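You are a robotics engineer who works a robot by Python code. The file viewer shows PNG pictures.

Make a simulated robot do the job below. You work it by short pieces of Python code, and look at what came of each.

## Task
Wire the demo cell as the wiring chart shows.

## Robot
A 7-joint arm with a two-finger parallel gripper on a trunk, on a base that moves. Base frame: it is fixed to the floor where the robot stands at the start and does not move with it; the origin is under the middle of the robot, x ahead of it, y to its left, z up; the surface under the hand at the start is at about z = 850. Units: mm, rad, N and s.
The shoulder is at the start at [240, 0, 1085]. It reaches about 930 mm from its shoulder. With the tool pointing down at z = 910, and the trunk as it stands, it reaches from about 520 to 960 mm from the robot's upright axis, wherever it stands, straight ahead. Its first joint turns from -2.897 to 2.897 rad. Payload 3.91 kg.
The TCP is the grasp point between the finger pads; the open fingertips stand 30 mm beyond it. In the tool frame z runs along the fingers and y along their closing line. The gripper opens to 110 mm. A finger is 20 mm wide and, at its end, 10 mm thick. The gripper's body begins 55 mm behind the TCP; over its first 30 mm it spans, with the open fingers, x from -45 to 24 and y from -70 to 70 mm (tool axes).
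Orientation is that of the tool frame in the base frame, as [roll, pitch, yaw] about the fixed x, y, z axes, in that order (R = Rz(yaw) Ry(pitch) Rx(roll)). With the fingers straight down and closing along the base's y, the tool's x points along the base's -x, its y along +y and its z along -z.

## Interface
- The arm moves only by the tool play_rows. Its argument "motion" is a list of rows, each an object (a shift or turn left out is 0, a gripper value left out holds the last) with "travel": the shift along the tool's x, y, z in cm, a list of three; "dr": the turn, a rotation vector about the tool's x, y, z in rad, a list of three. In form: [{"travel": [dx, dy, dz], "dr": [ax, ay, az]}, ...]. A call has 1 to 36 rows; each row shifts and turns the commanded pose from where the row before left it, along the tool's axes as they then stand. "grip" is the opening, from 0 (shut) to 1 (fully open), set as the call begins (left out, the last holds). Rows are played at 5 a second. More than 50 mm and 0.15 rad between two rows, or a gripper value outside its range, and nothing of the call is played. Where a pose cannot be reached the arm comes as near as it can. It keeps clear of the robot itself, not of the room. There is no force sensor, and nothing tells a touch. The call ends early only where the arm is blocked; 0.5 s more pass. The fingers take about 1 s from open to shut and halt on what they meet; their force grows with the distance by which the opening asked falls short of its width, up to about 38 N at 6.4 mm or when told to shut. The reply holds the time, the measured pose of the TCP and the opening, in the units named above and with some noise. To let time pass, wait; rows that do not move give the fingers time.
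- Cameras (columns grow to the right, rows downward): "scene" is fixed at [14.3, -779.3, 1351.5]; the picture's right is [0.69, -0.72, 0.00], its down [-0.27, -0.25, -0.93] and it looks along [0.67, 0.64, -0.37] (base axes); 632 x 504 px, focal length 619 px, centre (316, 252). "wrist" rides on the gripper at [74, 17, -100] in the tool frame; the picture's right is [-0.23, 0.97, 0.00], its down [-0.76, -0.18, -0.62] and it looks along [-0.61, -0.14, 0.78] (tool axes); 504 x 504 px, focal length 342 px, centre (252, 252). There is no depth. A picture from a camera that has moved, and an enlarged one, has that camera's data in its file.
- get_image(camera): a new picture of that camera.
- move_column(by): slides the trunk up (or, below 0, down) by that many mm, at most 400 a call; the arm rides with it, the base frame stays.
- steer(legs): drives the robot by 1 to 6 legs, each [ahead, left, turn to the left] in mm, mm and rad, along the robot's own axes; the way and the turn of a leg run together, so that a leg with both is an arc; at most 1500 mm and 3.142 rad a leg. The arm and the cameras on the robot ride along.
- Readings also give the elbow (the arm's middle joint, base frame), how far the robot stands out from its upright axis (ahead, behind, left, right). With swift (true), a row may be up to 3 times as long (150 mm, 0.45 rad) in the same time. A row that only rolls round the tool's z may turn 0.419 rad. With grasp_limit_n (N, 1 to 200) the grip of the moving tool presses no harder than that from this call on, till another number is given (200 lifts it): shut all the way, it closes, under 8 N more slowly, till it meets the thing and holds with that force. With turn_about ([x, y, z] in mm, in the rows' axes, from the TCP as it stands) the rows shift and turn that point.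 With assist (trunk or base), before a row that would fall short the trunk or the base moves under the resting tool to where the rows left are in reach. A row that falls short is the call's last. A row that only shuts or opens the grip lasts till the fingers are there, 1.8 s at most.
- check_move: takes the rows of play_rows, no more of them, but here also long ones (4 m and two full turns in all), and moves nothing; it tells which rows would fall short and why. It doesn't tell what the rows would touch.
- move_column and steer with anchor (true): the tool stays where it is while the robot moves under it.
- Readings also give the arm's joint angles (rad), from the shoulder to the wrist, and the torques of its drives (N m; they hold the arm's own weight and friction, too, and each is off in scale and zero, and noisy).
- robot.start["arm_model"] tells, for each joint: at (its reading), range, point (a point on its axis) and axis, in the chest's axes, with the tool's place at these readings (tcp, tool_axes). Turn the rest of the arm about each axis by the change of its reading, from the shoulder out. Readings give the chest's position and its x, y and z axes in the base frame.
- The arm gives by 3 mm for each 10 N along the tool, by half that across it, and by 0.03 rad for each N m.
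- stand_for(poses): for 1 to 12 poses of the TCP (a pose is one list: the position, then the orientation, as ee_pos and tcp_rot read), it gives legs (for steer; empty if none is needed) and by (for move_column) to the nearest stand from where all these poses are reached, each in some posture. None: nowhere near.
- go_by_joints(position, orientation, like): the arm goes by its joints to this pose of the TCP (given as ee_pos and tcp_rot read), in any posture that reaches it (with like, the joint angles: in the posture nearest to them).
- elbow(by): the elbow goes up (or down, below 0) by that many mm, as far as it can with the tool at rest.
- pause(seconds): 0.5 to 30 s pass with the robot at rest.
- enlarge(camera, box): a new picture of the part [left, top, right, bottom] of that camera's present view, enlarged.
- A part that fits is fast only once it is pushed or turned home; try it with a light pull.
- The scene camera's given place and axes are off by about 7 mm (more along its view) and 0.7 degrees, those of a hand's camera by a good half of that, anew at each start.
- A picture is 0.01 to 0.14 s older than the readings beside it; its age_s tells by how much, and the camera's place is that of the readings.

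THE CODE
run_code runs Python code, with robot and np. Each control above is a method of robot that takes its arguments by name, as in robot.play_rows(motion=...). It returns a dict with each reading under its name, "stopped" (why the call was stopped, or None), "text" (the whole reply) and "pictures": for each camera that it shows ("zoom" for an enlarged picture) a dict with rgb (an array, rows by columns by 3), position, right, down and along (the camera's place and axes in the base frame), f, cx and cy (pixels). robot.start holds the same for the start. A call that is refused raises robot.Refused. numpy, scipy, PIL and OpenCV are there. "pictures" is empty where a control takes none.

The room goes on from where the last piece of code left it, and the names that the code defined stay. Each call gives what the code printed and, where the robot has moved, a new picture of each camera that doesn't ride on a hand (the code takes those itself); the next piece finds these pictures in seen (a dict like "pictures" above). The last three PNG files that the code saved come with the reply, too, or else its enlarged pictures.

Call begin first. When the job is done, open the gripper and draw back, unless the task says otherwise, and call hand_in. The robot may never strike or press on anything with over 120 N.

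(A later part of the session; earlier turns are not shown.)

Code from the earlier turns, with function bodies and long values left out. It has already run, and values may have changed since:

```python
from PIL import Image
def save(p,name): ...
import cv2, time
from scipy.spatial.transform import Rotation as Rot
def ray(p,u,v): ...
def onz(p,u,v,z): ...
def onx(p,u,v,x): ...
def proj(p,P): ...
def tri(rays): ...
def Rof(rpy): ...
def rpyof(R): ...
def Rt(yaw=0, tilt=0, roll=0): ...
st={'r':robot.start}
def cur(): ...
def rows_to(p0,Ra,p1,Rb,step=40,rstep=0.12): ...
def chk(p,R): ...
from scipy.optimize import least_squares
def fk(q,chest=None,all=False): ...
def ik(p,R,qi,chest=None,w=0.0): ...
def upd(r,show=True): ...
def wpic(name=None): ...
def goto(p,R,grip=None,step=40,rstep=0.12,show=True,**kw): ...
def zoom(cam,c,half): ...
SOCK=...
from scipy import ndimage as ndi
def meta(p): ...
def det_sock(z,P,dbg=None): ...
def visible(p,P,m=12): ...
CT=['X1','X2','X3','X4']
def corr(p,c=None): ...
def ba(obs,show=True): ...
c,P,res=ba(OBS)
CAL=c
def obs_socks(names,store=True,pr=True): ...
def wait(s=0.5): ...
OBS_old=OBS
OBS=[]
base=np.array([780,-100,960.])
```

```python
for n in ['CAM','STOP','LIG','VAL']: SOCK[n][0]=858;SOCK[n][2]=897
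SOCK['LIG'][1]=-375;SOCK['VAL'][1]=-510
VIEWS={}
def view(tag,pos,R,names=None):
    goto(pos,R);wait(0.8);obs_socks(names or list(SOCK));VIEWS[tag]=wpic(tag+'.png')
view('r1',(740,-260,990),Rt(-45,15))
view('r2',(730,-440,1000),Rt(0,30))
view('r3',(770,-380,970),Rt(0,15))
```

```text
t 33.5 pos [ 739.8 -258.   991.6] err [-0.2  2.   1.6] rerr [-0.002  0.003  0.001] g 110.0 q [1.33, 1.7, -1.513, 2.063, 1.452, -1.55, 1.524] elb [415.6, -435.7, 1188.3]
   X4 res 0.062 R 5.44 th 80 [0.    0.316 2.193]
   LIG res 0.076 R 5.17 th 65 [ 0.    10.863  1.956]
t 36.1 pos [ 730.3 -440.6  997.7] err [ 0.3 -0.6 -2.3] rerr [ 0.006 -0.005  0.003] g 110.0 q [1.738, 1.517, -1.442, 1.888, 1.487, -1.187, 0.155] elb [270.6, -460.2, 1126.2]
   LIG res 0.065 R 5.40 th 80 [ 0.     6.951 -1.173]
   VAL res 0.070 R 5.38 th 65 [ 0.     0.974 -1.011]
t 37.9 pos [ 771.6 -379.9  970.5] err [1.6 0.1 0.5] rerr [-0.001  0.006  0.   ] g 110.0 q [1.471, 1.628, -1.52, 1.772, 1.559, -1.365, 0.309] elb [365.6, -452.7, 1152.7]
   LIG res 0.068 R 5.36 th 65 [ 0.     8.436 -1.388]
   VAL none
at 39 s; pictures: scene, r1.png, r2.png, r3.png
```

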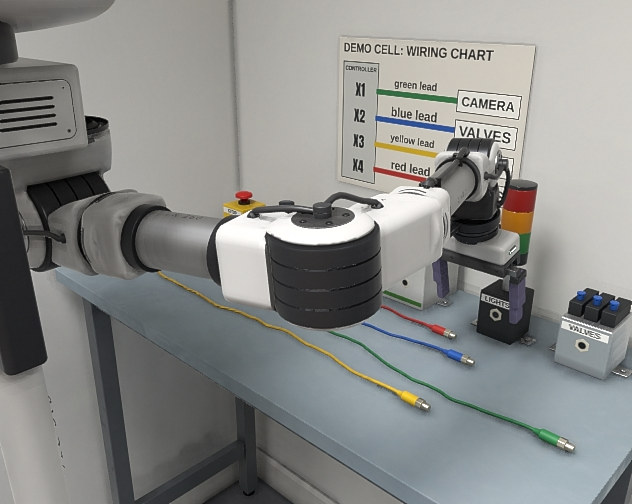

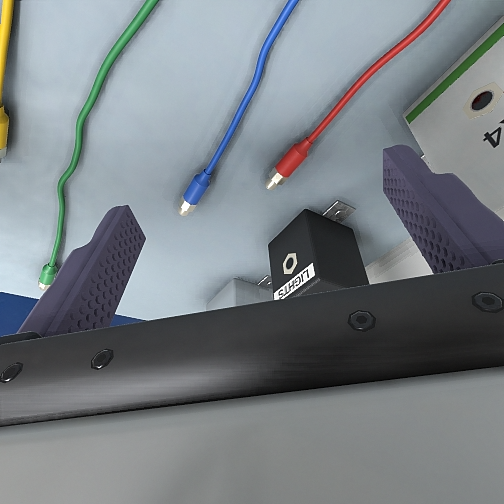

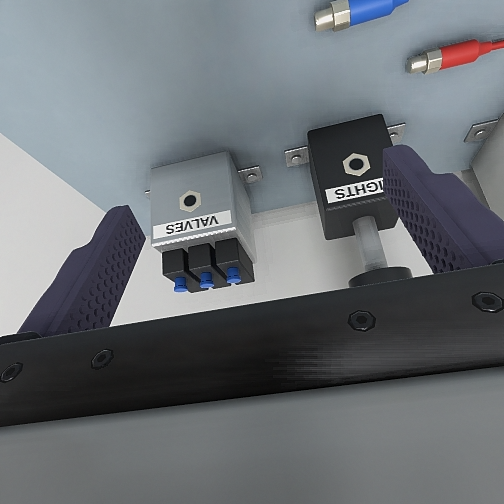

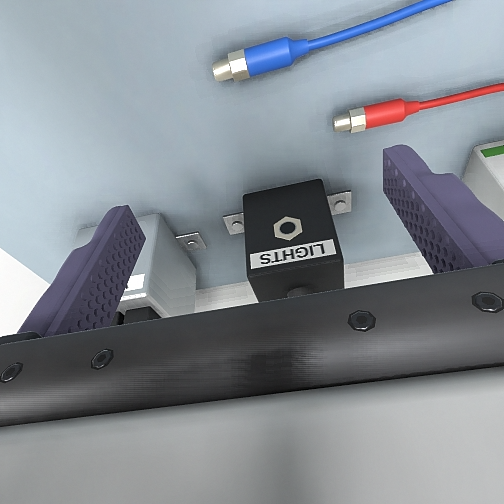

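```python
SOCK['LIG'][1]=-368
view('r4',(770,-540,970),Rt(25,20))
view('r5',(770,-450,970),Rt(-25,20))
goto((720,-100,1020),Rt(0,15))
view('l1',(770,60,970),Rt(30,20))
view('l2',(730,220,1000),Rt(0,30))
view('l3',(780,300,970),Rt(0,15))
```

```text
t 40.1 pos [ 769.4 -541.4  969.3] err [-0.6 -1.4 -0.7] rerr [0.007 0.003 0.007] g 110.0 q [1.463, 1.532, -1.429, 1.229, 1.71, -1.424, -0.686] elb [368.4, -452.6, 1122.4]
   LIG none
   VAL res 0.067 R 5.43 th 80 [ 0.     3.851 -0.728]
t 42.9 pos [ 770.1 -450.8  969.4] err [ 0.1 -0.8 -0.6] rerr [ 0.     0.002 -0.   ] g 110.0 q [1.52, 1.634, -1.538, 1.712, 1.429, -1.316, 0.658] elb [350.6, -454.0, 1151.3]
   LIG res 0.059 R 5.41 th 80 [ 0.     1.413 -0.18 ]
   VAL res 0.066 R 5.41 th 80 [ 0.     3.784 -0.225]
t 46.2 pos [ 719.6  -98.6 1019.7] err [-0.4  1.4 -0.3] rerr [-0.002 -0.009 -0.003] g 110.0 q [1.143, 1.758, -1.421, 2.234, 1.566, -1.454, 1.122] elb [471.3, -404.5, 1207.7]
t 47.8 pos [772.3  60.1 970.8] err [2.3 0.1 0.8] rerr [-0.     0.006  0.003] g 110.0 q [0.737, 1.663, -1.553, 2.046, 1.412, -1.304, 0.822] elb [582.4, -312.9, 1168.9]
   X1 res 0.066 R 5.39 th 55 [ 0.    -1.362 -1.177]
   CAM res 0.066 R 5.40 th 65 [ 0.   -0.92 -1.75]
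t 50.0 pos [ 727.5  218.2 1000.9] err [-2.5 -1.8  0.9] rerr [ 0.001 -0.007 -0.005] g 110.0 q [0.218, 1.763, -1.59, 1.958, 1.218, -1.574, 1.759] elb [648.4, -142.5, 1201.8]
   X1 res 0.074 R 5.33 th 65 [ 0.     0.16  -0.631]
   CAM res 0.071 R 5.33 th 80 [ 0.    -0.982 -1.052]
   STOP res 0.064 R 5.39 th 65 [ 0.    -3.558 -1.182]
t 51.8 pos [779.8 301.3 967.7] err [-0.2  1.3 -2.3] rerr [-0.005  0.006 -0.002] g 110.0 q [-0.037, 1.651, -1.581, 1.421, 1.396, -1.55, 1.461] elb [650.3, -49.6, 1165.0]
   CAM none
   STOP res 0.068 R 5.47 th 65 [ 0.    -2.679 -0.681]
at 53 s; pictures: scene, l1.png, l2.png, l3.png
```

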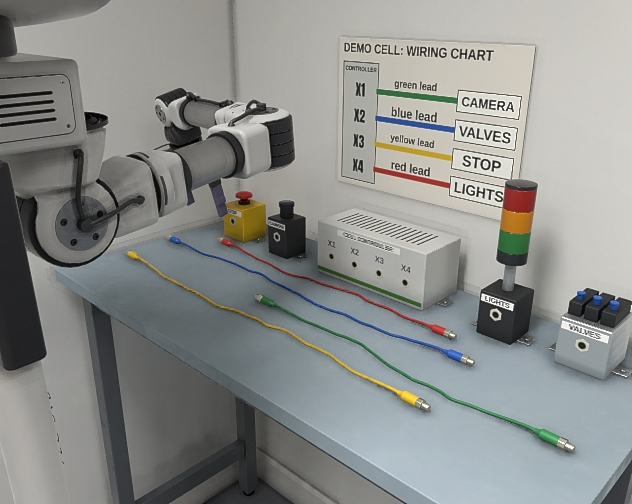

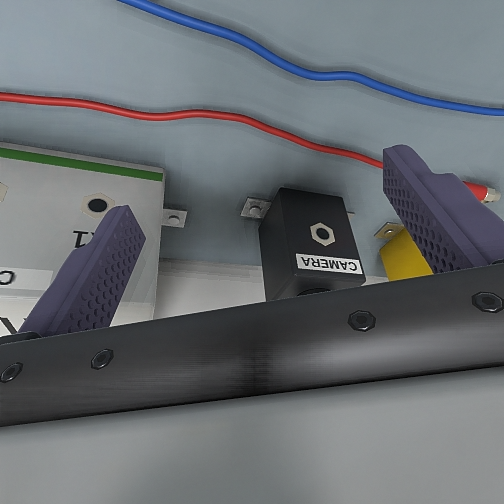

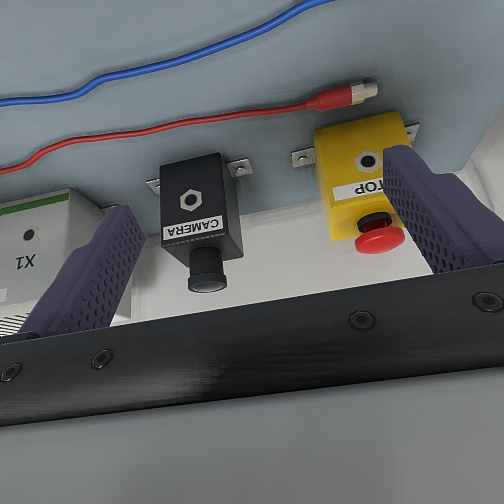

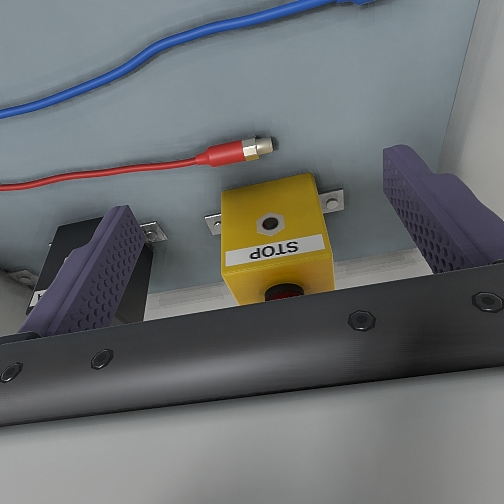

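```python
view('l4',(770,200,975),Rt(-30,20))
view('l5',(760,220,975),Rt(35,20))
def ba2(obs,show=True,prior=None):
    names=sorted(set(o[0] for o in obs))
    # group by view
    vid=[];keys=[]
    for o in obs:
        k=o[1]['position']
        j=[i for i,a in enumerate(keys) if np.linalg.norm(a-k)<0.4]
        if not j: keys.append(k);j=[len(keys)-1]
        vid.append(j[0])
    nn=len(names);nv=len(keys)
    def f(x):
        res=[]
        for (n,m,uv,R),v in zip(obs,vid):
            i=names.index(n);P=x[6+3*i:9+3*i];q=corr(m,x[:6]);q=corr(q,x[6+3*nn+6*v:12+3*nn+6*v])
            d=(P-q['position'])@q['along']
            res+=list((proj(q,P)-uv)*d/q['f']/0.06)
        nu=x[6+3*nn:].reshape(-1,6)/np.array([.5,.5,.5,.002,.002,.002])
        pr=np.r_[x[:3]/4,x[3:6]/0.007] if prior is None else prior(x[:6])
        return np.r_[res,nu.ravel(),pr]
    s=least_squares(f,np.r_[CAL,np.concatenate([SOCK[n] for n in names]),np.zeros(6*nv)],x_scale='jac',max_nfev=15)
    cov=np.linalg.inv(s.jac.T@s.jac);sd=np.sqrt(np.diag(cov))
    if show:
        print('cal',s.x[:3],s.x[3:6]*1000,'sd',sd[:3],sd[3:6]*1000,'chi2',2*s.cost,'dof',len(s.fun)-len(s.x))
        for i,n in enumerate(names): print(n,s.x[6+3*i:9+3*i],sd[6+3*i:9+3*i])
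    return s.x[:6],{n:s.x[6+3*i:9+3*i] for i,n in enumerate(names)}
c,P=ba2(OBS+OBS_old)
CAL=c;SOCK.update(P)
def mark(z,pts,name,col=(255,0,0)):
    im=np.ascontiguousarray(np.array(z['rgb']).astype(np.uint8)).copy()
    for uv in np.atleast_2d(pts):
        if np.all(np.abs(uv)<5000): cv2.drawMarker(im,(int(round(uv[0]-.5)),int(round(uv[1]-.5))),col,cv2.MARKER_CROSS,9,1)
    Image.fromarray(im).save(name)
wait(0.5);p0,Ra=cur()
z=zoom('wrist',(400,165),42);zc=corr(z)
mark(z,proj(zc,[p0+Ra@np.array([a,b,c_]) for a in(-10,10) for b in (55,65) for c_ in (30,20)]),'z1.png');ZF1=z
z=zoom('wrist',(125,230),42);zc=corr(z)
mark(z,proj(zc,[p0+Ra@np.array([a,-b,c_]) for a in(-10,10) for b in (55,65) for c_ in (30,20)]),'z2.png');ZF2=z
```

```text
t 54.1 pos [770.7 199.7 976.2] err [ 0.7 -0.3  1.2] rerr [0.003 0.003 0.004] g 110.0 q [0.166, 1.707, -1.606, 1.676, 1.393, -1.674, 2.014] elb [652.9, -122.6, 1180.8]
   CAM res 0.068 R 5.34 th 80 [ 0.   -0.51  0.56]
t 57.3 pos [760.5 220.5 973.8] err [ 0.5  0.5 -1.2] rerr [ 0.    -0.005  0.003] g 110.0 q [0.319, 1.658, -1.553, 1.831, 1.377, -1.351, 0.93] elb [647.7, -174.4, 1162.4]
   CAM res 0.068 R 5.39 th 80 [ 0.    -0.944 -0.851]
   STOP res 0.066 R 5.33 th 45 [ 0.    -2.782 -1.089]
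cal [ 0.591  3.036 -3.489] [ 2.961 -8.022  1.842] sd [0.837 1.185 0.872] [2.206 2.34  1.198] chi2 48.195638578027605 dof 66
CAM [857.942 151.86  895.907] [0.62  0.693 1.463]
LIG [ 858.093 -369.057  895.707] [0.779 0.702 1.57 ]
STOP [858.77  302.317 895.326] [1.09  0.693 1.567]
VAL [ 857.628 -509.266  896.044] [0.925 0.722 1.512]
X1 [857.826  -8.423 895.98 ] [0.545 0.607 1.395]
X2 [857.934 -68.469 895.968] [0.532 0.613 1.358]
X3 [ 858.067 -128.59   895.897] [0.56  0.606 1.347]
X4 [ 858.181 -188.728  895.886] [0.646 0.594 1.358]
at 59 s; pictures: scene, l5.png, z1.png, z2.png
```

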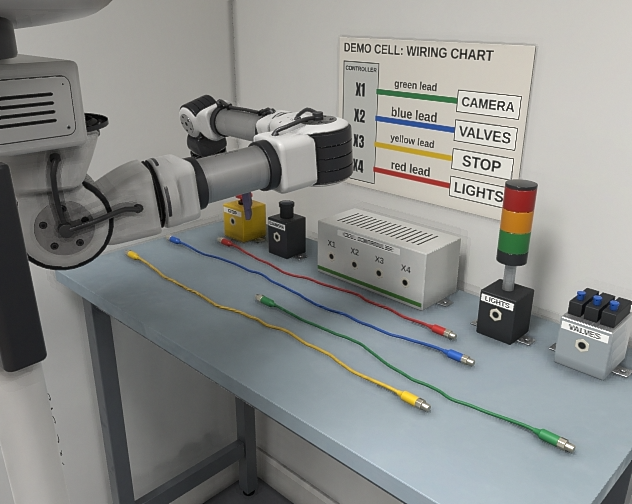

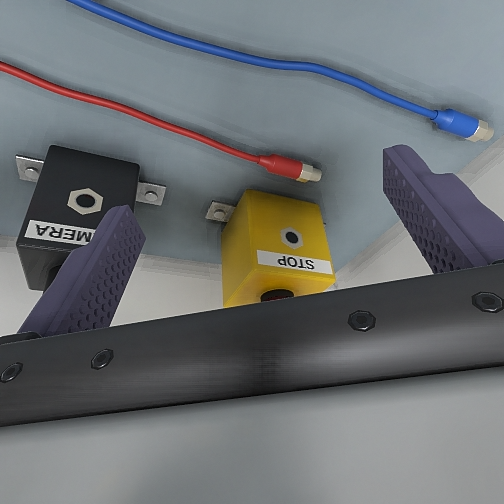

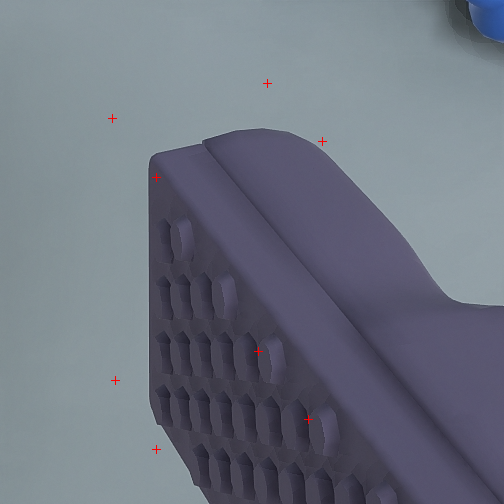

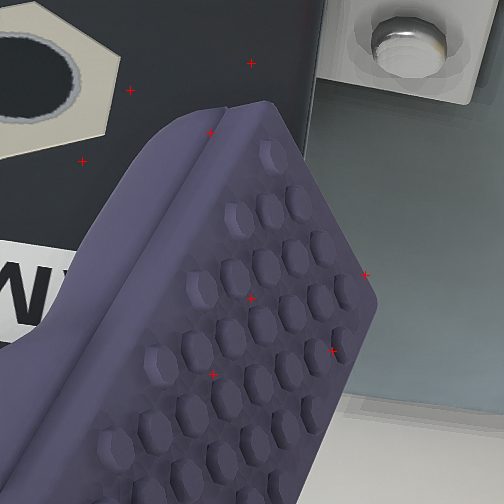

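```python
def grip(g,n=1,**kw):
    return upd(robot.play_rows(motion=[{'travel':[0,0,0]}]*n,grip=g,**kw),show=False)
FP1=cur()
goto((700,150,1010),Rt(0,15))
r=grip(0.2);wait(0.8);print(st['r']['grip_width']);p0,Ra=cur();FP2=cur();w2=st['r']['grip_width']
z=zoom('wrist',(250,205),42);zc=corr(z);ZF3=z
mark(z,proj(zc,[p0+Ra@np.array([a,b,30]) for a in(-10,10) for b in (-w2/2,w2/2)]),'z1.png')
r=grip(0.0);wait(0.8);print(st['r']['grip_width']);p0,Ra=cur();FP3=cur();w3=st['r']['grip_width']
z=zoom('wrist',(250,205),42);zc=corr(z);ZF4=z
mark(z,proj(zc,[p0+Ra@np.array([a,b,30]) for a in(-10,10) for b in (-w3/2,w3/2)]),'z2.png')
wpic('w.png');
```

```text
t 60.2 pos [ 700.6  147.4 1011.2] err [ 0.6 -2.6  1.2] rerr [-0.002 -0.002 -0.001] g 110.0 q [0.424, 1.752, -1.478, 2.04, 1.51, -1.585, 1.623] elb [627.0, -214.6, 1203.9]
22.3
0.0
at 64 s; pictures: scene, z1.png, z2.png, w.png
```

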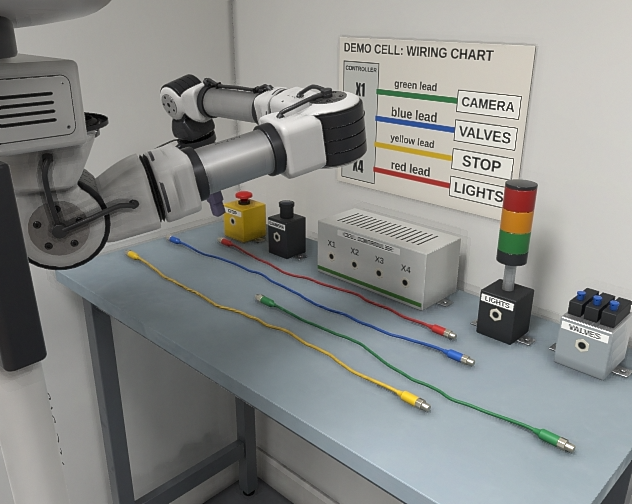

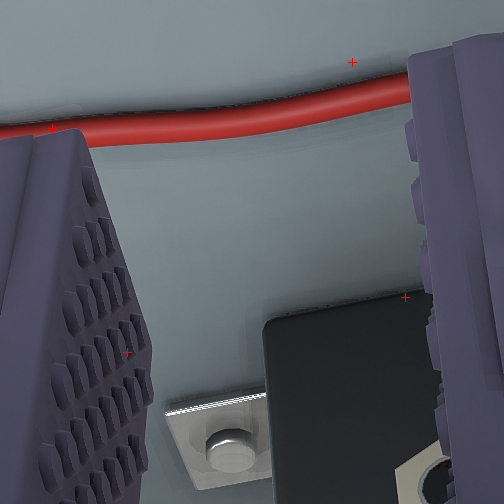

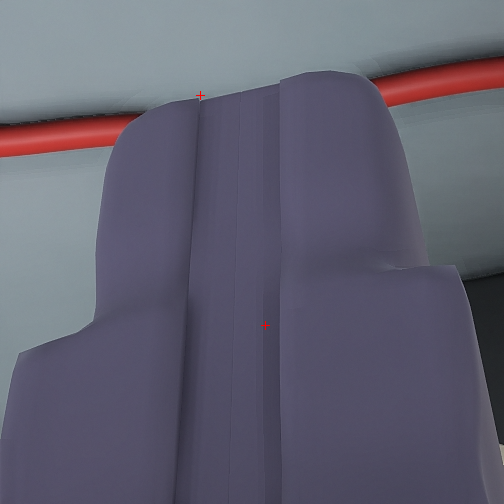

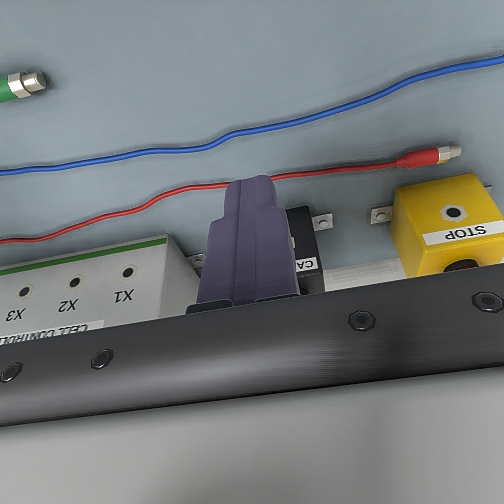

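```python
for z,(p0,Ra) in [(ZF1,FP1),(ZF2,FP1),(ZF3,FP2),(ZF4,FP3)]:
    print(Ra.T@(np.array(z['position'])-p0),Ra.T@np.array(z['right']),Ra.T@np.array(z['down']),Ra.T@np.array(z['along']),z['f'],z['cx'],z['cy'])
for i in range(3):
    r=robot.get_image(camera='wrist');print(r.keys());wait(0.5);p0,Ra=cur();z=r['pictures']['wrist'];print(Ra.T@(np.array(z['position'])-p0))
```

```text
[  71.45    18.469 -100.225] [-0.228  0.974 -0.   ] [-0.76  -0.178 -0.624] [-0.608 -0.142  0.781] 2053.4 -636.0 774.0
[  71.45    18.469 -100.225] [-0.228  0.974 -0.   ] [-0.76  -0.178 -0.624] [-0.608 -0.142  0.781] 2053.4 1014.0 384.0
[  74.192   20.181 -100.783] [-0.226  0.974  0.   ] [-0.762 -0.177 -0.623] [-0.606 -0.141  0.782] 2053.4 264.0 534.0
[  74.192   20.181 -100.783] [-0.226  0.974  0.   ] [-0.762 -0.177 -0.623] [-0.606 -0.141  0.782] 2053.4 264.0 534.0
dict_keys(['stopped', 'text', 'taken', 'pictures'])
[  74.192   20.181 -100.783]
dict_keys(['stopped', 'text', 'taken', 'pictures'])
[  74.192   20.181 -100.783]
dict_keys(['stopped', 'text', 'taken', 'pictures'])
[  74.192   20.181 -100.783]
at 65 s; pictures: scene
```

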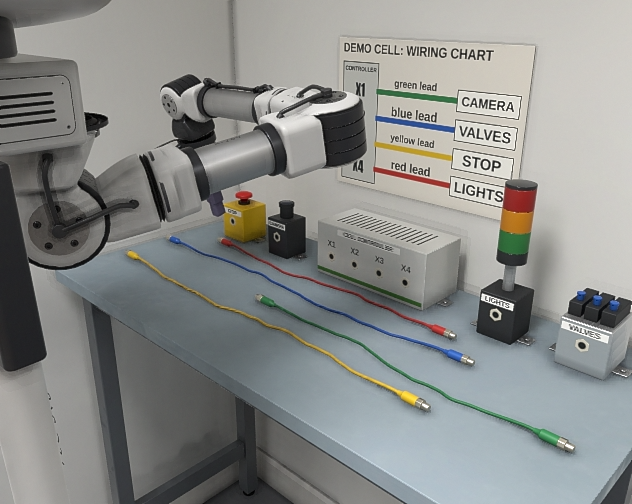

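```python
OBS1=OBS+OBS_old
_meta=meta
def meta(p):
    m={k:(np.array(v,float) if k in('position','right','down','along') else v) for k,v in p.items() if k!='rgb'}
    m['ee']=cur();m['q']=np.array(st['r']['joint angles']);m['chest']=np.array(st['r']['chest position']);return m
OBS=[]
grip(1.0)
for pos,R in [((780,-40,965),Rt(0,15)),((790,-100,945),Rt(0,15)),((780,-150,965),Rt(0,15)),((770,-200,965),Rt(45,15)),((740,-100,1060),Rt(0,10)),((770,0,965),Rt(-45,15)),((700,-100,960),Rt(0,40)),((760,-100,975),Rt(0,25,15)),((760,-100,975),Rt(0,25,-15)),((800,-100,985),Rt(0,0))]:
    goto(pos,R,show=False);wait(1.0);o=obs_socks(CT,pr=False)
    m=OBS[-1][1];p0,Ra=m['ee']
    print(list(o),'cam in tool',Ra.T@(m['position']-p0),'world',m['position']-p0-Ra@[74,17,-100],'fk',fk(m['q'],m['chest'])[0]-p0)
```

```text
['X1', 'X2', 'X3'] cam in tool [  72.553   19.116 -101.98 ] world [0.884 2.117 2.286] fk [-0.203  0.435  1.044]
['X2', 'X3'] cam in tool [  71.387   17.615 -102.081] world [1.984 0.617 2.686] fk [ 0.816 -0.427  0.473]
['X3', 'X4'] cam in tool [  73.691   18.901 -100.525] world [0.164 1.902 0.586] fk [ 0.356 -0.39   0.758]
['X3', 'X4'] cam in tool [  72.118   18.488 -100.745] world [0.101 2.199 1.211] fk [-0.313 -1.127  1.919]
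['X1', 'X2', 'X3', 'X4'] cam in tool [  73.932   16.881 -101.383] world [-0.171 -0.116  1.375] fk [ 0.141  0.392 -0.168]
['X1', 'X2'] cam in tool [  73.58    16.294 -101.242] world [-0.446 -0.561  1.305] fk [-0.974 -1.701  1.048]
['X2', 'X3', 'X4'] cam in tool [  71.32    18.011 -100.749] world [1.578 1.012 2.291] fk [ 0.618  0.524 -0.389]
['X1', 'X2', 'X3'] cam in tool [  73.319   19.03  -100.392] world [0.445 1.796 1.148] fk [ 0.448 -0.876 -0.47 ]
['X2', 'X3', 'X4'] cam in tool [  73.965   18.587 -100.895] world [-0.352  1.744  0.392] fk [ 0.031 -0.922 -0.353]
['X2', 'X3', 'X4'] cam in tool [ 73.771  20.16  -98.954] world [ 0.227  3.159 -1.05 ] fk [-0.099  1.56  -1.01 ]
at 92 s; pictures: scene, 265_zoom.png, 266_zoom.png, 267_zoom.png
```

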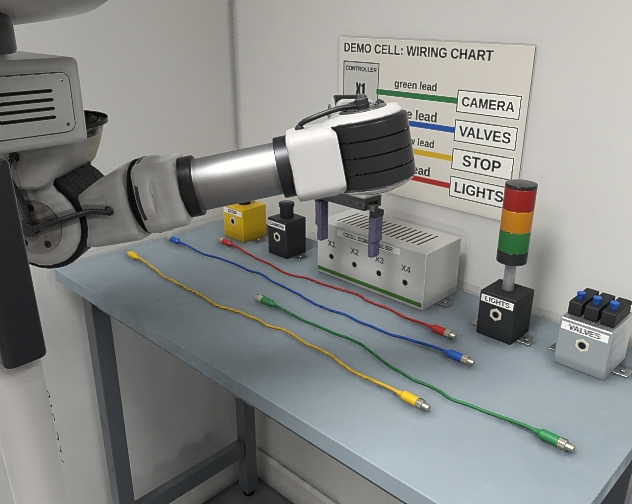

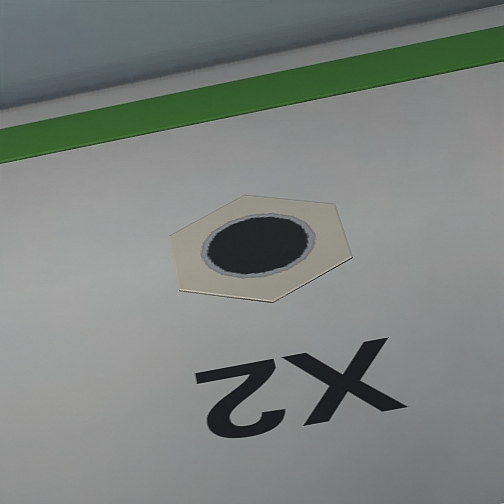

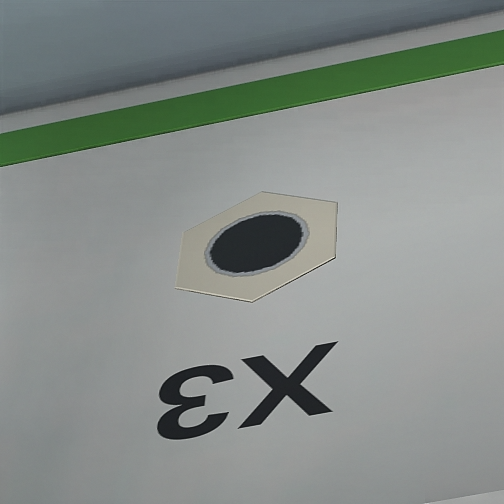

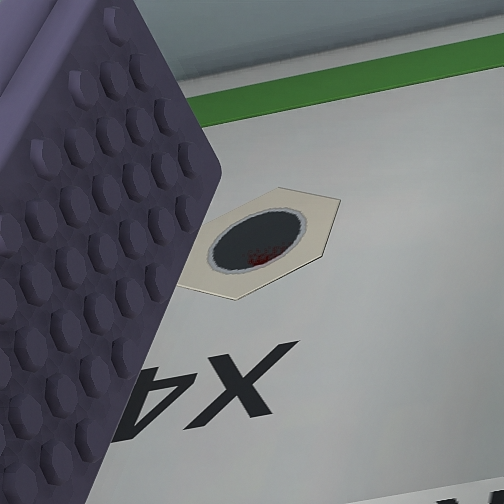

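```python
CP=np.mean([o[1]['ee'][1].T@(o[1]['position']-o[1]['ee'][0]) for o in OBS],0)
CM=np.mean([o[1]['ee'][1].T@np.array([o[1]['right'],o[1]['down'],o[1]['along']]).T for o in OBS],0)
U,_,Vt=np.linalg.svd(CM);CM=U@Vt;print(CP,CM)
def variant(m,wp,we,wf,rot='pic'):
    q=dict(m);pf,Rf=fk(m['q'],m['chest'])
    q['position']=wp*m['position']+we*(m['ee'][0]+m['ee'][1]@CP)+wf*(pf+Rf@CP)
    if rot=='ee': q['right'],q['down'],q['along']=(m['ee'][1]@CM).T
    if rot=='fk': q['right'],q['down'],q['along']=(Rf@CM).T
    return q
for w in [(1,0,0),(0,1,0),(0,0,1),(.5,.5,0),(1/3,1/3,1/3),(.5,0,.5)]:
  for rot in ('pic','ee','fk'):
    c,P,res=ba([(n,variant(m,*w,rot),uv,R) for n,m,uv,R in OBS],show=False)
    print(np.array(w),rot,'rms %.3f'%res.std(),c[:3],c[3:]*1000,P['X2'])
```

```text
[  73.039   18.327 -100.875] [[-0.227 -0.762 -0.607]
 [ 0.974 -0.178 -0.142]
 [-0.    -0.623  0.782]]
[1 0 0] pic rms 0.684 [-2.454  5.351 -3.207] [ 8.926  1.109 18.542] [856.887 -69.028 898.61 ]
[1 0 0] ee rms 0.648 [-3.652  5.023 -4.514] [ 3.992  6.627 15.526] [856.456 -69.002 899.909]
[1 0 0] fk rms 0.584 [-1.762  5.438 -2.689] [10.747 -1.252 16.356] [856.633 -69.038 898.494]
[0 1 0] pic rms 0.449 [-1.216  3.968 -0.162] [  5.18  -11.147   1.909] [859.428 -71.979 894.904]
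[0 1 0] ee rms 0.460 [-2.34   3.823 -2.062] [ 1.337 -6.364  0.741] [858.682 -71.791 896.236]
[0 1 0] fk rms 0.438 [ 0.345  4.609 -0.625] [  7.229 -16.72    0.253] [859.125 -71.882 895.491]
[0 0 1] pic rms 0.435 [-0.305  0.63  -2.41 ] [ -5.215 -12.329   1.776] [857.454 -71.001 895.812]
[0 0 1] ee rms 0.340 [-0.987 -0.281 -3.695] [-9.284 -8.785  0.464] [856.906 -70.719 896.114]
[0 0 1] fk rms 0.466 [ 0.731  1.258 -1.988] [ -1.717 -15.994   0.338] [857.232 -71.095 895.76 ]
[0.5 0.5 0. ] pic rms 0.391 [-1.391  4.544 -2.05 ] [ 4.935 -4.834  8.988] [858.439 -70.141 897.24 ]
[0.5 0.5 0. ] ee rms 0.365 [-2.922  3.908 -3.275] [1.012 0.539 7.965] [857.669 -70.224 897.99 ]
[0.5 0.5 0. ] fk rms 0.288 [-0.386  4.861 -2.039] [  8.29  -10.179   8.15 ] [857.944 -70.429 896.941]
[0.333 0.333 0.333] pic rms 0.335 [-1.24   2.98  -2.061] [ 1.798 -7.294  6.804] [857.924 -70.495 896.482]
[0.333 0.333 0.333] ee rms 0.268 [-2.441  2.417 -3.249] [-2.206 -2.523  5.274] [857.319 -70.505 897.244]
[0.333 0.333 0.333] fk rms 0.276 [ 0.008  3.623 -2.379] [  4.955 -12.616   6.118] [857.647 -70.708 896.504]
[0.5 0.  0.5] pic rms 0.475 [-1.603  2.214 -2.809] [ 1.048 -5.682 10.337] [856.974 -70.101 896.63 ]
[0.5 0.  0.5] ee rms 0.392 [-2.611  1.908 -3.971] [-3.221 -1.052  7.933] [856.517 -70.077 897.687]
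[0.5 0.  0.5] fk rms 0.411 [-0.118  3.042 -2.691] [  3.711 -11.119   8.426] [856.933 -70.384 896.919]
at 92 s; pictures: none, as the robot has not moved
```

```python
def toolpose(m):
    pf,Rf=fk(m['q'],m['chest']);pe,Re=m['ee']
    Mp=np.array([m['right'],m['down'],m['along']]).T;U,_,Vt=np.linalg.svd(Mp@CM.T);Rp=U@Vt
    R=Rot.from_matrix([Rf,Re,Rp]).mean([1,1.5,0.5]).as_matrix()
    return (0.35*pf+0.4*pe+0.25*(m['position']-R@CP)),R
HE=np.r_[CP+CM@np.array([-1,2.5,-2.8]),0.0,-0.007,0.003]
def tcam(z,h=None):
    h=HE if h is None else h
    M=CM@Rot.from_rotvec(h[3:6]).as_matrix()
    return dict(position=h[:3].copy(),right=M[:,0],down=M[:,1],along=M[:,2],f=z['f'],cx=z['cx'],cy=z['cy'],rgb=z.get('rgb'))
def wcam(m,h=None,tp=None):
    t=tcam(m,h);p,R=toolpose(m) if tp is None else tp
    t['position']=p+R@t['position']
    for k in('right','down','along'): t[k]=R@t[k]
    return t
FO=[(ZF1,(149,153),(1,55)),(ZF1,(150,412),(-1,55)),(ZF2,(271,99),(1,-55)),(ZF2,(379,304),(-1,-55)),(ZF3,(82,128),(1,-11.15)),(ZF3,(407,54),(1,11.15)),(ZF4,(239,91),(1,0))]
def ba3(obs):
    names=sorted(set(o[0] for o in obs));nn=len(names);tps=[toolpose(o[1]) for o in obs]
    keys=[];vid=[]
    for o in obs:
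        k=o[1]['ee'][0];j=[i for i,a in enumerate(keys) if np.linalg.norm(a-k)<0.2]
        if not j: keys.append(k);j=[len(keys)-1]
        vid.append(j[0])
    nv=len(keys)
    def f(x):
        h=x[:6];wx,zt,dy=x[6:9];res=[]
        for (n,m,uv,R),v,tp in zip(obs,vid,tps):
            i=names.index(n);P=x[9+3*i:12+3*i];q=corr(wcam(m,h,tp),x[9+3*nn+6*v:15+3*nn+6*v])
            res+=list((proj(q,P)-uv)*((P-q['position'])@q['along'])/q['f']/0.05)
        for z,uv,(a,b) in FO:
            res+=list((proj(tcam(z,h),[a*wx,b+np.sign(b)*dy,zt])-uv)/3.0)
        nu=x[9+3*nn:].reshape(-1,6)/np.array([.35,.35,.35,.001,.001,.001])
        return np.r_[res,nu.ravel(),(h[:3]-[74,17,-100])/4,h[3:]/0.007,(wx-10)/0.7,(zt-30)/0.7,(dy-.5)/1]
    s=least_squares(f,np.r_[HE,10,30,.5,np.concatenate([SOCK[n] for n in names]),np.zeros(6*nv)],x_scale='jac',max_nfev=15)
    sd=np.sqrt(np.diag(np.linalg.inv(s.jac.T@s.jac)))
    print('HE',s.x[:3],s.x[3:6]*1000,'sd',sd[:3],sd[3:6]*1000,'fing',s.x[6:9],'chi2',2*s.cost,'dof',len(s.fun)-len(s.x))
    print(s.fun[2*len(obs):2*len(obs)+14]*3)
    for i,n in enumerate(names): print(n,s.x[9+3*i:12+3*i],sd[9+3*i:12+3*i])
    return s.x[:6],{n:s.x[9+3*i:12+3*i] for i,n in enumerate(names)}
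h,P=ba3(OBS)
```

```text
HE [  73.606   17.326 -104.632] [ 1.519 -6.063  2.527] sd [0.362 0.315 0.627] [1.679 1.758 1.592] fing [ 9.855 29.103  0.742] chi2 25.86884569100027 dof 56
[ 0.258  0.939 -0.202 -2.392 -0.97  -0.344  1.296  1.001 -1.078 -2.112 -0.816  0.694  2.6   -0.281]
X1 [857.911  -9.84  895.159] [0.344 0.283 0.508]
X2 [857.902 -69.978 895.207] [0.321 0.228 0.483]
X3 [ 857.96  -130.112  895.166] [0.323 0.228 0.479]
X4 [ 857.99  -190.221  895.153] [0.35  0.281 0.496]
at 92 s; pictures: none, as the robot has not moved
```

```python
HE=h;SOCK.update(P)
for n in ['CAM','STOP','LIG','VAL']: SOCK[n]=SOCK[n]+[0,-1.5,-0.75]
def wz(c=None,half=42):
    "wrist picture (or zoom) with calibrated world camera + tool camera"
    z=wpic() if c is None else zoom('wrist',c,half)
    m=meta(z);w=wcam(m);w['rgb']=z['rgb'];w['tp']=toolpose(m);w['m']=m
    return w
def rect(w,O,ex,ey,nx,ny,s):
    "resample picture on plane O+ex*i*s+ey*j*s (centre O)"
    i,j=np.meshgrid((np.arange(nx)-nx/2+.5)*s,(np.arange(ny)-ny/2+.5)*s)
    P=np.array(O)+i[...,None]*np.array(ex)+j[...,None]*np.array(ey)
    uv=proj(w,P)-0.5
    return cv2.remap(np.array(w['rgb']).astype(np.uint8),uv[...,0].astype(np.float32),uv[...,1].astype(np.float32),cv2.INTER_LINEAR)
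goto((750,-300,990),Rt(-45,15),grip=0.45)
goto((752,-345,940),Rt(-90,15));wait(1)
w=wz();save(w,'w.png')
c=proj(w,[755,-372,857.5]);z=wz(c,55);save(z,'z1.png');ZB=z
im=rect(z,[755,-372,857.5],[0,-1,0],[-1,0,0],800,400,0.1);Image.fromarray(im).save('z2.png')
```

```text
t 94.3 pos [ 746.6 -300.5  987.8] err [-3.4 -0.5 -2.2] rerr [-0.002  0.    -0.01 ] g 49.3 q [1.381, 1.861, -1.628, 1.995, 1.552, -1.36, 1.429] elb [394.5, -432.5, 1239.5]
t 96.0 pos [ 753.8 -343.8  939.9] err [ 1.8  1.2 -0.1] rerr [0.005 0.001 0.005] g 49.3 q [1.283, 1.82, -1.763, 1.817, 1.545, -1.454, 2.091] elb [426.2, -425.5, 1215.7]
at 97 s; pictures: scene, w.png, z1.png, z2.png
```

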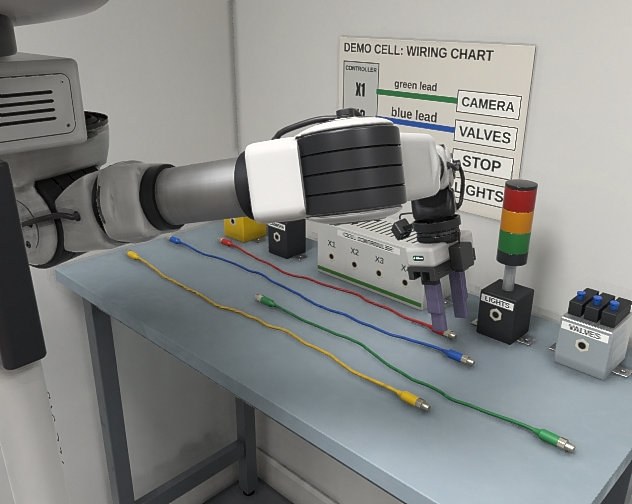

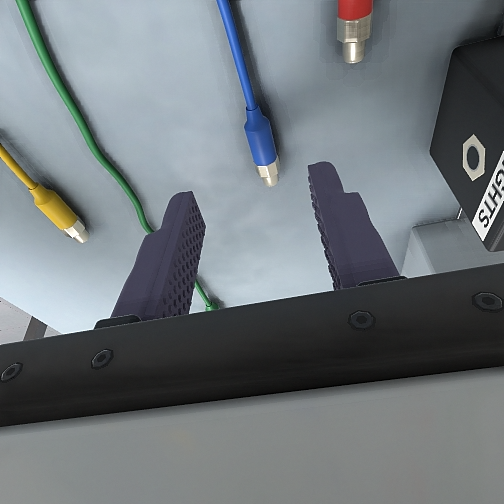

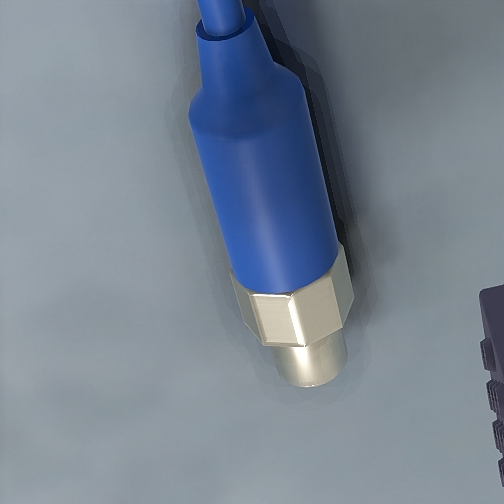

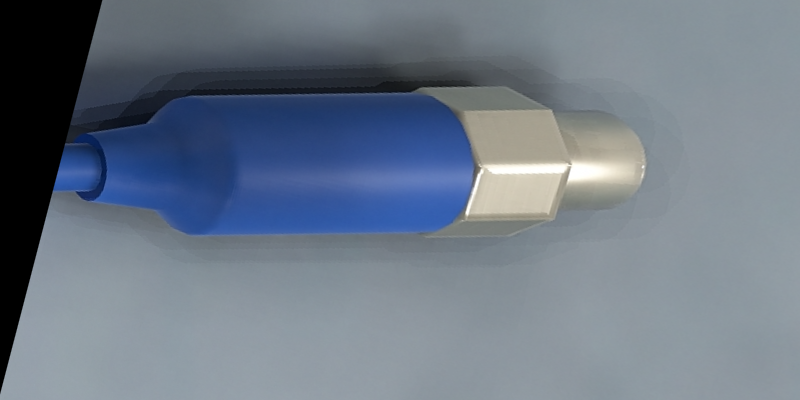

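```python
goto((752,-345,970),Rt(-60,15),grip=1.0,show=False)
goto((765,-385,950),Rt(0,10));wait(1)
w=wz();save(w,'w.png')
c=proj(w,[758,-372,857.5]);z=wz(c,75);ZB2=z
im=rect(z,[755,-372,857.5],[0,-1,0],[-1,0,0],800,400,0.1);Image.fromarray(im).save('z2.png')
print(z['position'],ZB['position'])
```

```text
t 100.8 pos [ 765.8 -385.6  949.1] err [ 0.8 -0.6 -0.9] rerr [ 0.003 -0.001  0.004] g 109.9 q [1.445, 1.7, -1.646, 1.726, 1.642, -1.307, 0.276] elb [375.0, -448.5, 1181.3]
[ 674.13  -369.495 1038.945] [ 770.437 -245.887 1022.416]
at 102 s; pictures: scene, w.png, z2.png
```

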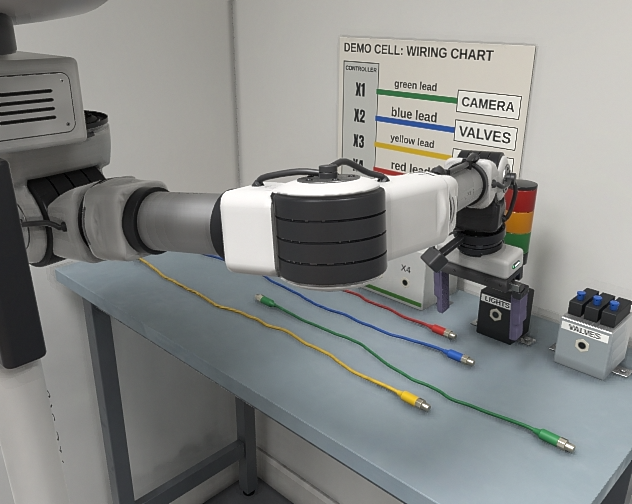

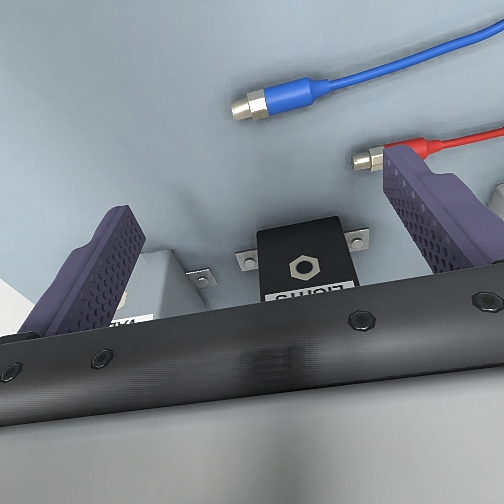

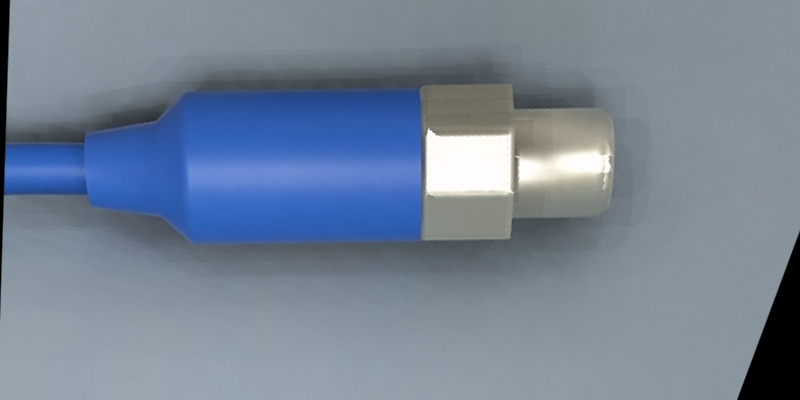

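```python
ZP=857.2;RB=6.85
def cmask(im,col):
    a=im.astype(np.float32);r,g,b=a[...,0],a[...,1],a[...,2];s=r+g+b+25
    if col=='blue': v=(b-r)/s-0.17
    if col=='red': v=(r-g)/s-0.12
    if col=='green': v=(g-np.maximum(r,b*0.9))/s-0.09
    if col=='yellow': v=(np.minimum(r,g*1.2)-b)/s-0.17
    return v
def find_plug(w,C,yaw,col,name=None,zp=None):
    "C: guess of body centre; yaw (deg) of tip direction. returns grip point (31 mm behind tip), yaw"
    zp=ZP if zp is None else zp
    C=np.array([C[0],C[1],zp],float);s=0.1
    for it in range(4):
        ex=np.array([np.cos(np.radians(yaw)),np.sin(np.radians(yaw)),0]);ey=np.array([ex[1],-ex[0],0])
        im=rect(w,C,ex,ey,800,500,s);m=(cv2.GaussianBlur(cmask(im,col),(0,0),1.5)>0).astype(np.uint8)
        m=ndi.binary_fill_holes(m).astype(np.uint8)
        mo=cv2.morphologyEx(m,cv2.MORPH_OPEN,cv2.getStructuringElement(cv2.MORPH_ELLIPSE,(105,105)))
        lab,n=ndi.label(mo)
        if n==0: print('no plug');Image.fromarray(im).save('fail.png');return None
        k=1+np.argmax(ndi.sum(mo,lab,range(1,n+1)));jj,ii=np.nonzero(lab==k);ci,cj=ii.mean(),jj.mean()
        if it==0:
            ev,V=np.linalg.eigh(np.cov(ii,jj));d=V[:,1]*np.sign(V[0,1])
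            C=C+ex*(ci-399.5)*s+ey*(cj-249.5)*s;yaw-=np.degrees(np.arctan2(d[1],d[0]));continue
        cols=np.arange(320,480) if it>1 else np.arange(int(ci)-60,int(ci)+50);mid=[];wd=[]
        for i in cols:
            j=int(cj);a=j;b=j
            while a>0 and m[a,i]:a-=1
            while b<499 and m[b,i]:b+=1
            mid.append((a+b)/2);wd.append(b-a-1)
        mid=np.array(mid);wd=np.array(wd);ok=np.abs(wd-np.median(wd))<5
        k1,k0=np.polyfit(cols[ok]-399.5,mid[ok]-249.5,1)
        C=C+ey*k0*s;yaw-=np.degrees(np.arctan(k1))
        ex=np.array([np.cos(np.radians(yaw)),np.sin(np.radians(yaw)),0]);ey=np.array([ex[1],-ex[0],0])
        v=w['position']-C;v-=ex*(v@ex);v/=np.linalg.norm(v)
        t=rect(w,C+v*RB,ex,np.cross(v,ex),800,20,s);pr=cmask(t,col).mean(0);i=int(ci)
        while i<799 and pr[i]>0:i+=1
        C=C+ex*((i-400)*s-12.0)
    if name:
        im=rect(w,C,ex,ey,800,400,s)
        for sx in (-115,120,210,310): cv2.line(im,(400+sx,100),(400+sx,300),(255,0,255),1)
        cv2.line(im,(0,200),(799,200),(255,0,255),1);Image.fromarray(im).save(name)
    print('plug',C,'yaw %.2f'%yaw,'width %.2f'%(np.median(wd)*s))
    return C,yaw
a=find_plug(ZB,(755,-365),-90,'blue','z1.png');b=find_plug(ZB2,(755,-365),-90,'blue','z2.png')
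```

```text
plug [ 758.548 -362.004  857.2  ] yaw -89.86 width 14.00
plug [ 758.494 -361.954  857.2  ] yaw -89.27 width 15.30
at 102 s; pictures: z1.png, z2.png
```

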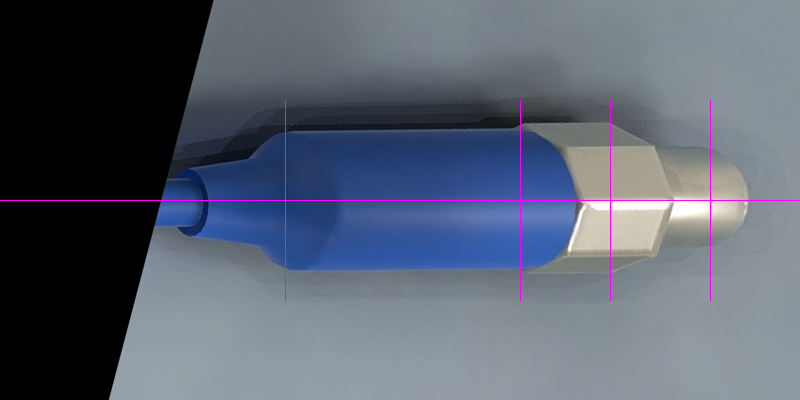

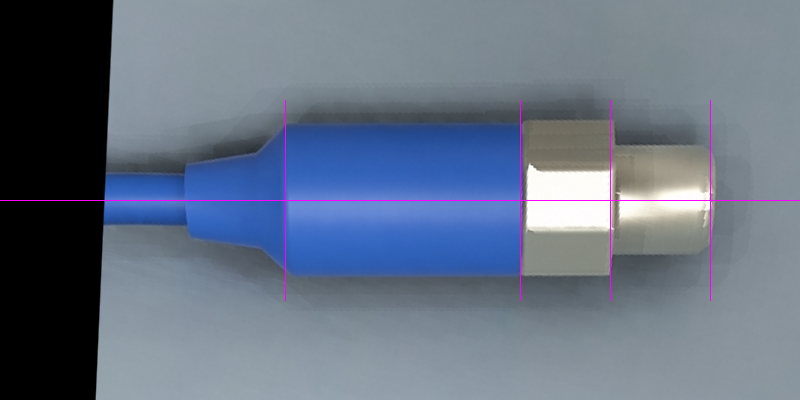

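```python
def est():
    return toolpose(meta(wpic()))
def rel(dp,dR=None,step=40,rstep=0.12,pad=0,**kw):
    p0,Ra=cur();Rb=Ra if dR is None else dR@Ra
    rows=rows_to(p0,Ra,p0+np.array(dp,float),Rb,step,rstep)+[{'travel':[0,0,0]}]*pad
    return upd(robot.play_rows(motion=rows,**kw),show=False)
def fine(p,R,tol=0.6,n=4,show=True):
    for i in range(n+1):
        wait(0.7);pe,Re=est();e=np.array(p)-pe;rv=Rot.from_matrix(R@Re.T).as_rotvec()
        if show: print('   fine err',-e,-rv*1000)
        if (np.abs(e).max()<tol and np.abs(rv).max()<0.008) or i==n: break
        rel(e*0.9,Rot.from_rotvec(rv*0.8).as_matrix())
    return pe,Re
def pickpose(C,yaw,tilt,clear=0.8):
    R=Rt(yaw,tilt);tipz=850+10*np.sin(np.radians(tilt))+clear
    gz=30-(C[2]-tipz)/np.cos(np.radians(tilt))
    return np.array(C)-R[:,2]*gz,R
C,yaw=a
pp,Rp=pickpose(C,yaw,12);print(pp)
goto(pp+[0,0,75],Rp,grip=0.33)
goto(pp+[0,0,20],Rp);fine(pp+[0,0,20],Rp,n=2)
w=wz();z=wz(proj(w,C),60);C,yaw=find_plug(z,C,yaw,'blue','z1.png')
pp,Rp=pickpose(C,yaw,12)
rel((0,0,-17),step=10);fine(pp,Rp)
w=wz();z=wz(proj(w,C),60);save(z,'z2.png');save(w,'w.png')
```

```text
[ 758.535 -356.685  882.224]
t 105.0 pos [ 759.6 -355.9  956.6] err [ 1.065  0.785 -0.624] rerr [-0.002  0.001 -0.008] g 35.8 q [1.299, 1.838, -1.737, 1.763, 1.611, -1.452, 2.023] elb [422.6, -424.2, 1223.2]
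t 105.8 pos [ 760.3 -356.4  900.5] err [ 1.765  0.285 -1.724] rerr [-0.003  0.001  0.001] g 35.8 q [1.279, 1.758, -1.82, 1.759, 1.518, -1.388, 2.049] elb [429.6, -426.2, 1194.3]
   fine err [ 1.278  0.393 -0.892] [-2.567  0.083  2.32 ]
   fine err [-1.441  0.251  0.467] [-2.597  0.151  1.558]
   fine err [-0.407  0.252  0.118] [-2.122 -0.022  1.582]
plug [ 758.806 -360.829  857.2  ] yaw -89.59 width 14.20
   fine err [-0.007 -1.713  2.585] [-2.185  0.034 -3.332]
   fine err [-0.101  0.64   0.334] [ 1.134 -3.858  2.006]
   fine err [-0.136  0.615  0.399] [ 1.147 -3.86   2.008]
   fine err [ 0.025 -0.887  0.175] [1.957 4.012 1.858]
   fine err [ 0.037 -0.89   0.111] [1.95  4.157 2.522]
at 115 s; pictures: scene, z1.png, z2.png, w.png
```

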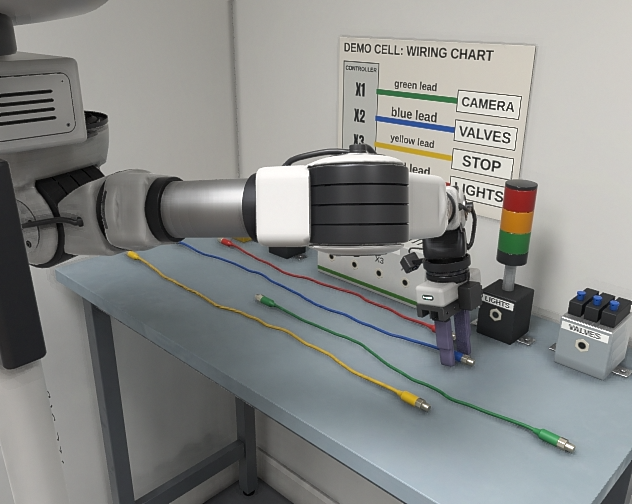

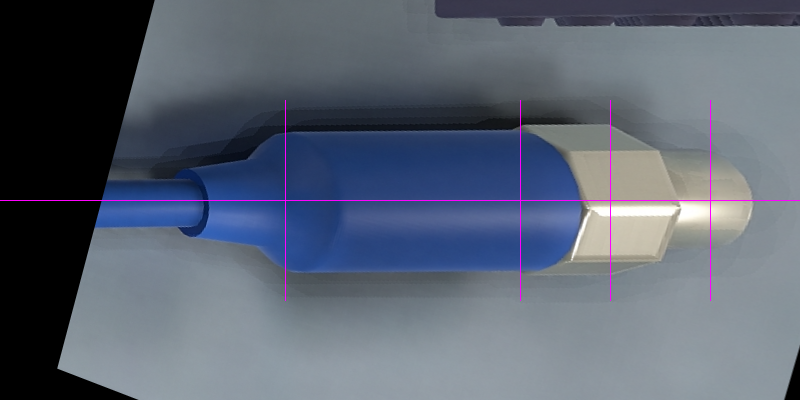

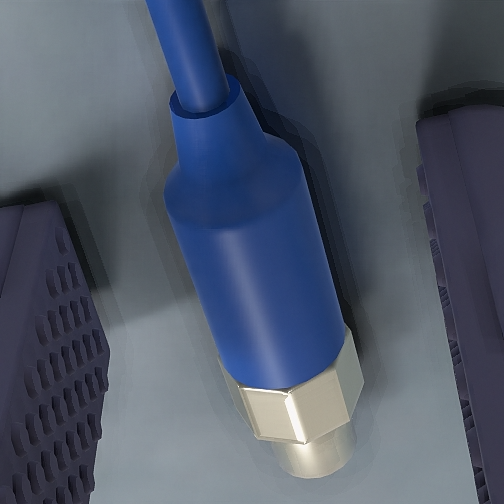

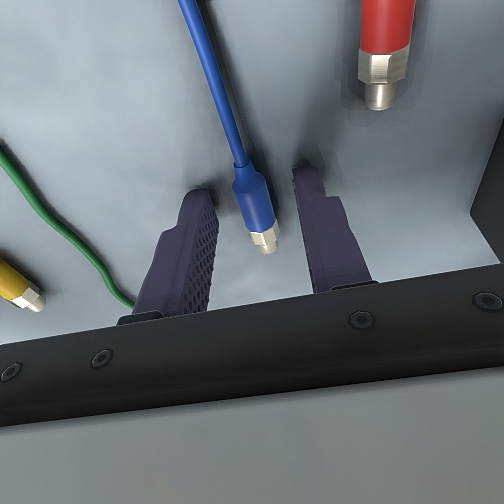

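```python
C2,yaw2=find_plug(z,C,yaw,'blue')
pe,Re=z['tp'];print('plug in tool',Re.T@(C2-pe),Re.T@np.array([np.cos(np.radians(yaw2)),np.sin(np.radians(yaw2)),0]))
G=Re.T@(C2-pe);G[1]=0;D=Re.T@np.array([np.cos(np.radians(yaw2)),np.sin(np.radians(yaw2)),0]);D[1]=0;D/=np.linalg.norm(D)
def circ(C,D,s,r,n=48):
    a=np.cross(D,[0,1,0]) if abs(D[1])<0.9 else np.cross(D,[1,0,0]);a/=np.linalg.norm(a);b=np.cross(D,a);t=np.linspace(0,2*np.pi,n)
    return C+D*s+r*(np.cos(t)[:,None]*a+np.sin(t)[:,None]*b)
def draw(cam,curves,name,rgb=None):
    im=np.ascontiguousarray(np.array(cam['rgb'] if rgb is None else rgb).astype(np.uint8)).copy()
    for P,col in curves:
        uv=(proj(cam,P)-0.5)*16;cv2.polylines(im,[uv.astype(np.int32)],False,col,1,cv2.LINE_AA,4)
    Image.fromarray(im).save(name)
def plugcurves(G,D,col=(255,0,255)):
    return [(circ(G,D,s,r),col) for s,r in[(-22,3.4),(-11.5,7),(12,7),(30,5),(31.3,3.8)]]
r=grip(0.0,grasp_limit_n=20);wait(0.5);r=grip(0.0,grasp_limit_n=200);wait(0.5);print(st['r']['grip_width'])
z=zoom('wrist',(255,208),55);draw(tcam(z),plugcurves(G,D),'z1.png')
rel((0,0,40),step=15);wait(0.7);print(st['r']['grip_width'])
z=zoom('wrist',(255,208),55);draw(tcam(z),plugcurves(G,D),'z2.png');save(z,'z3.png')
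```

```text
plug [ 757.437 -357.592  857.2  ] yaw -106.42 width 13.70
plug in tool [ 4.025 -1.276 24.844] [-0.936 -0.292  0.198]
13.2
13.2
at 120 s; pictures: scene, z1.png, z2.png, z3.png
```

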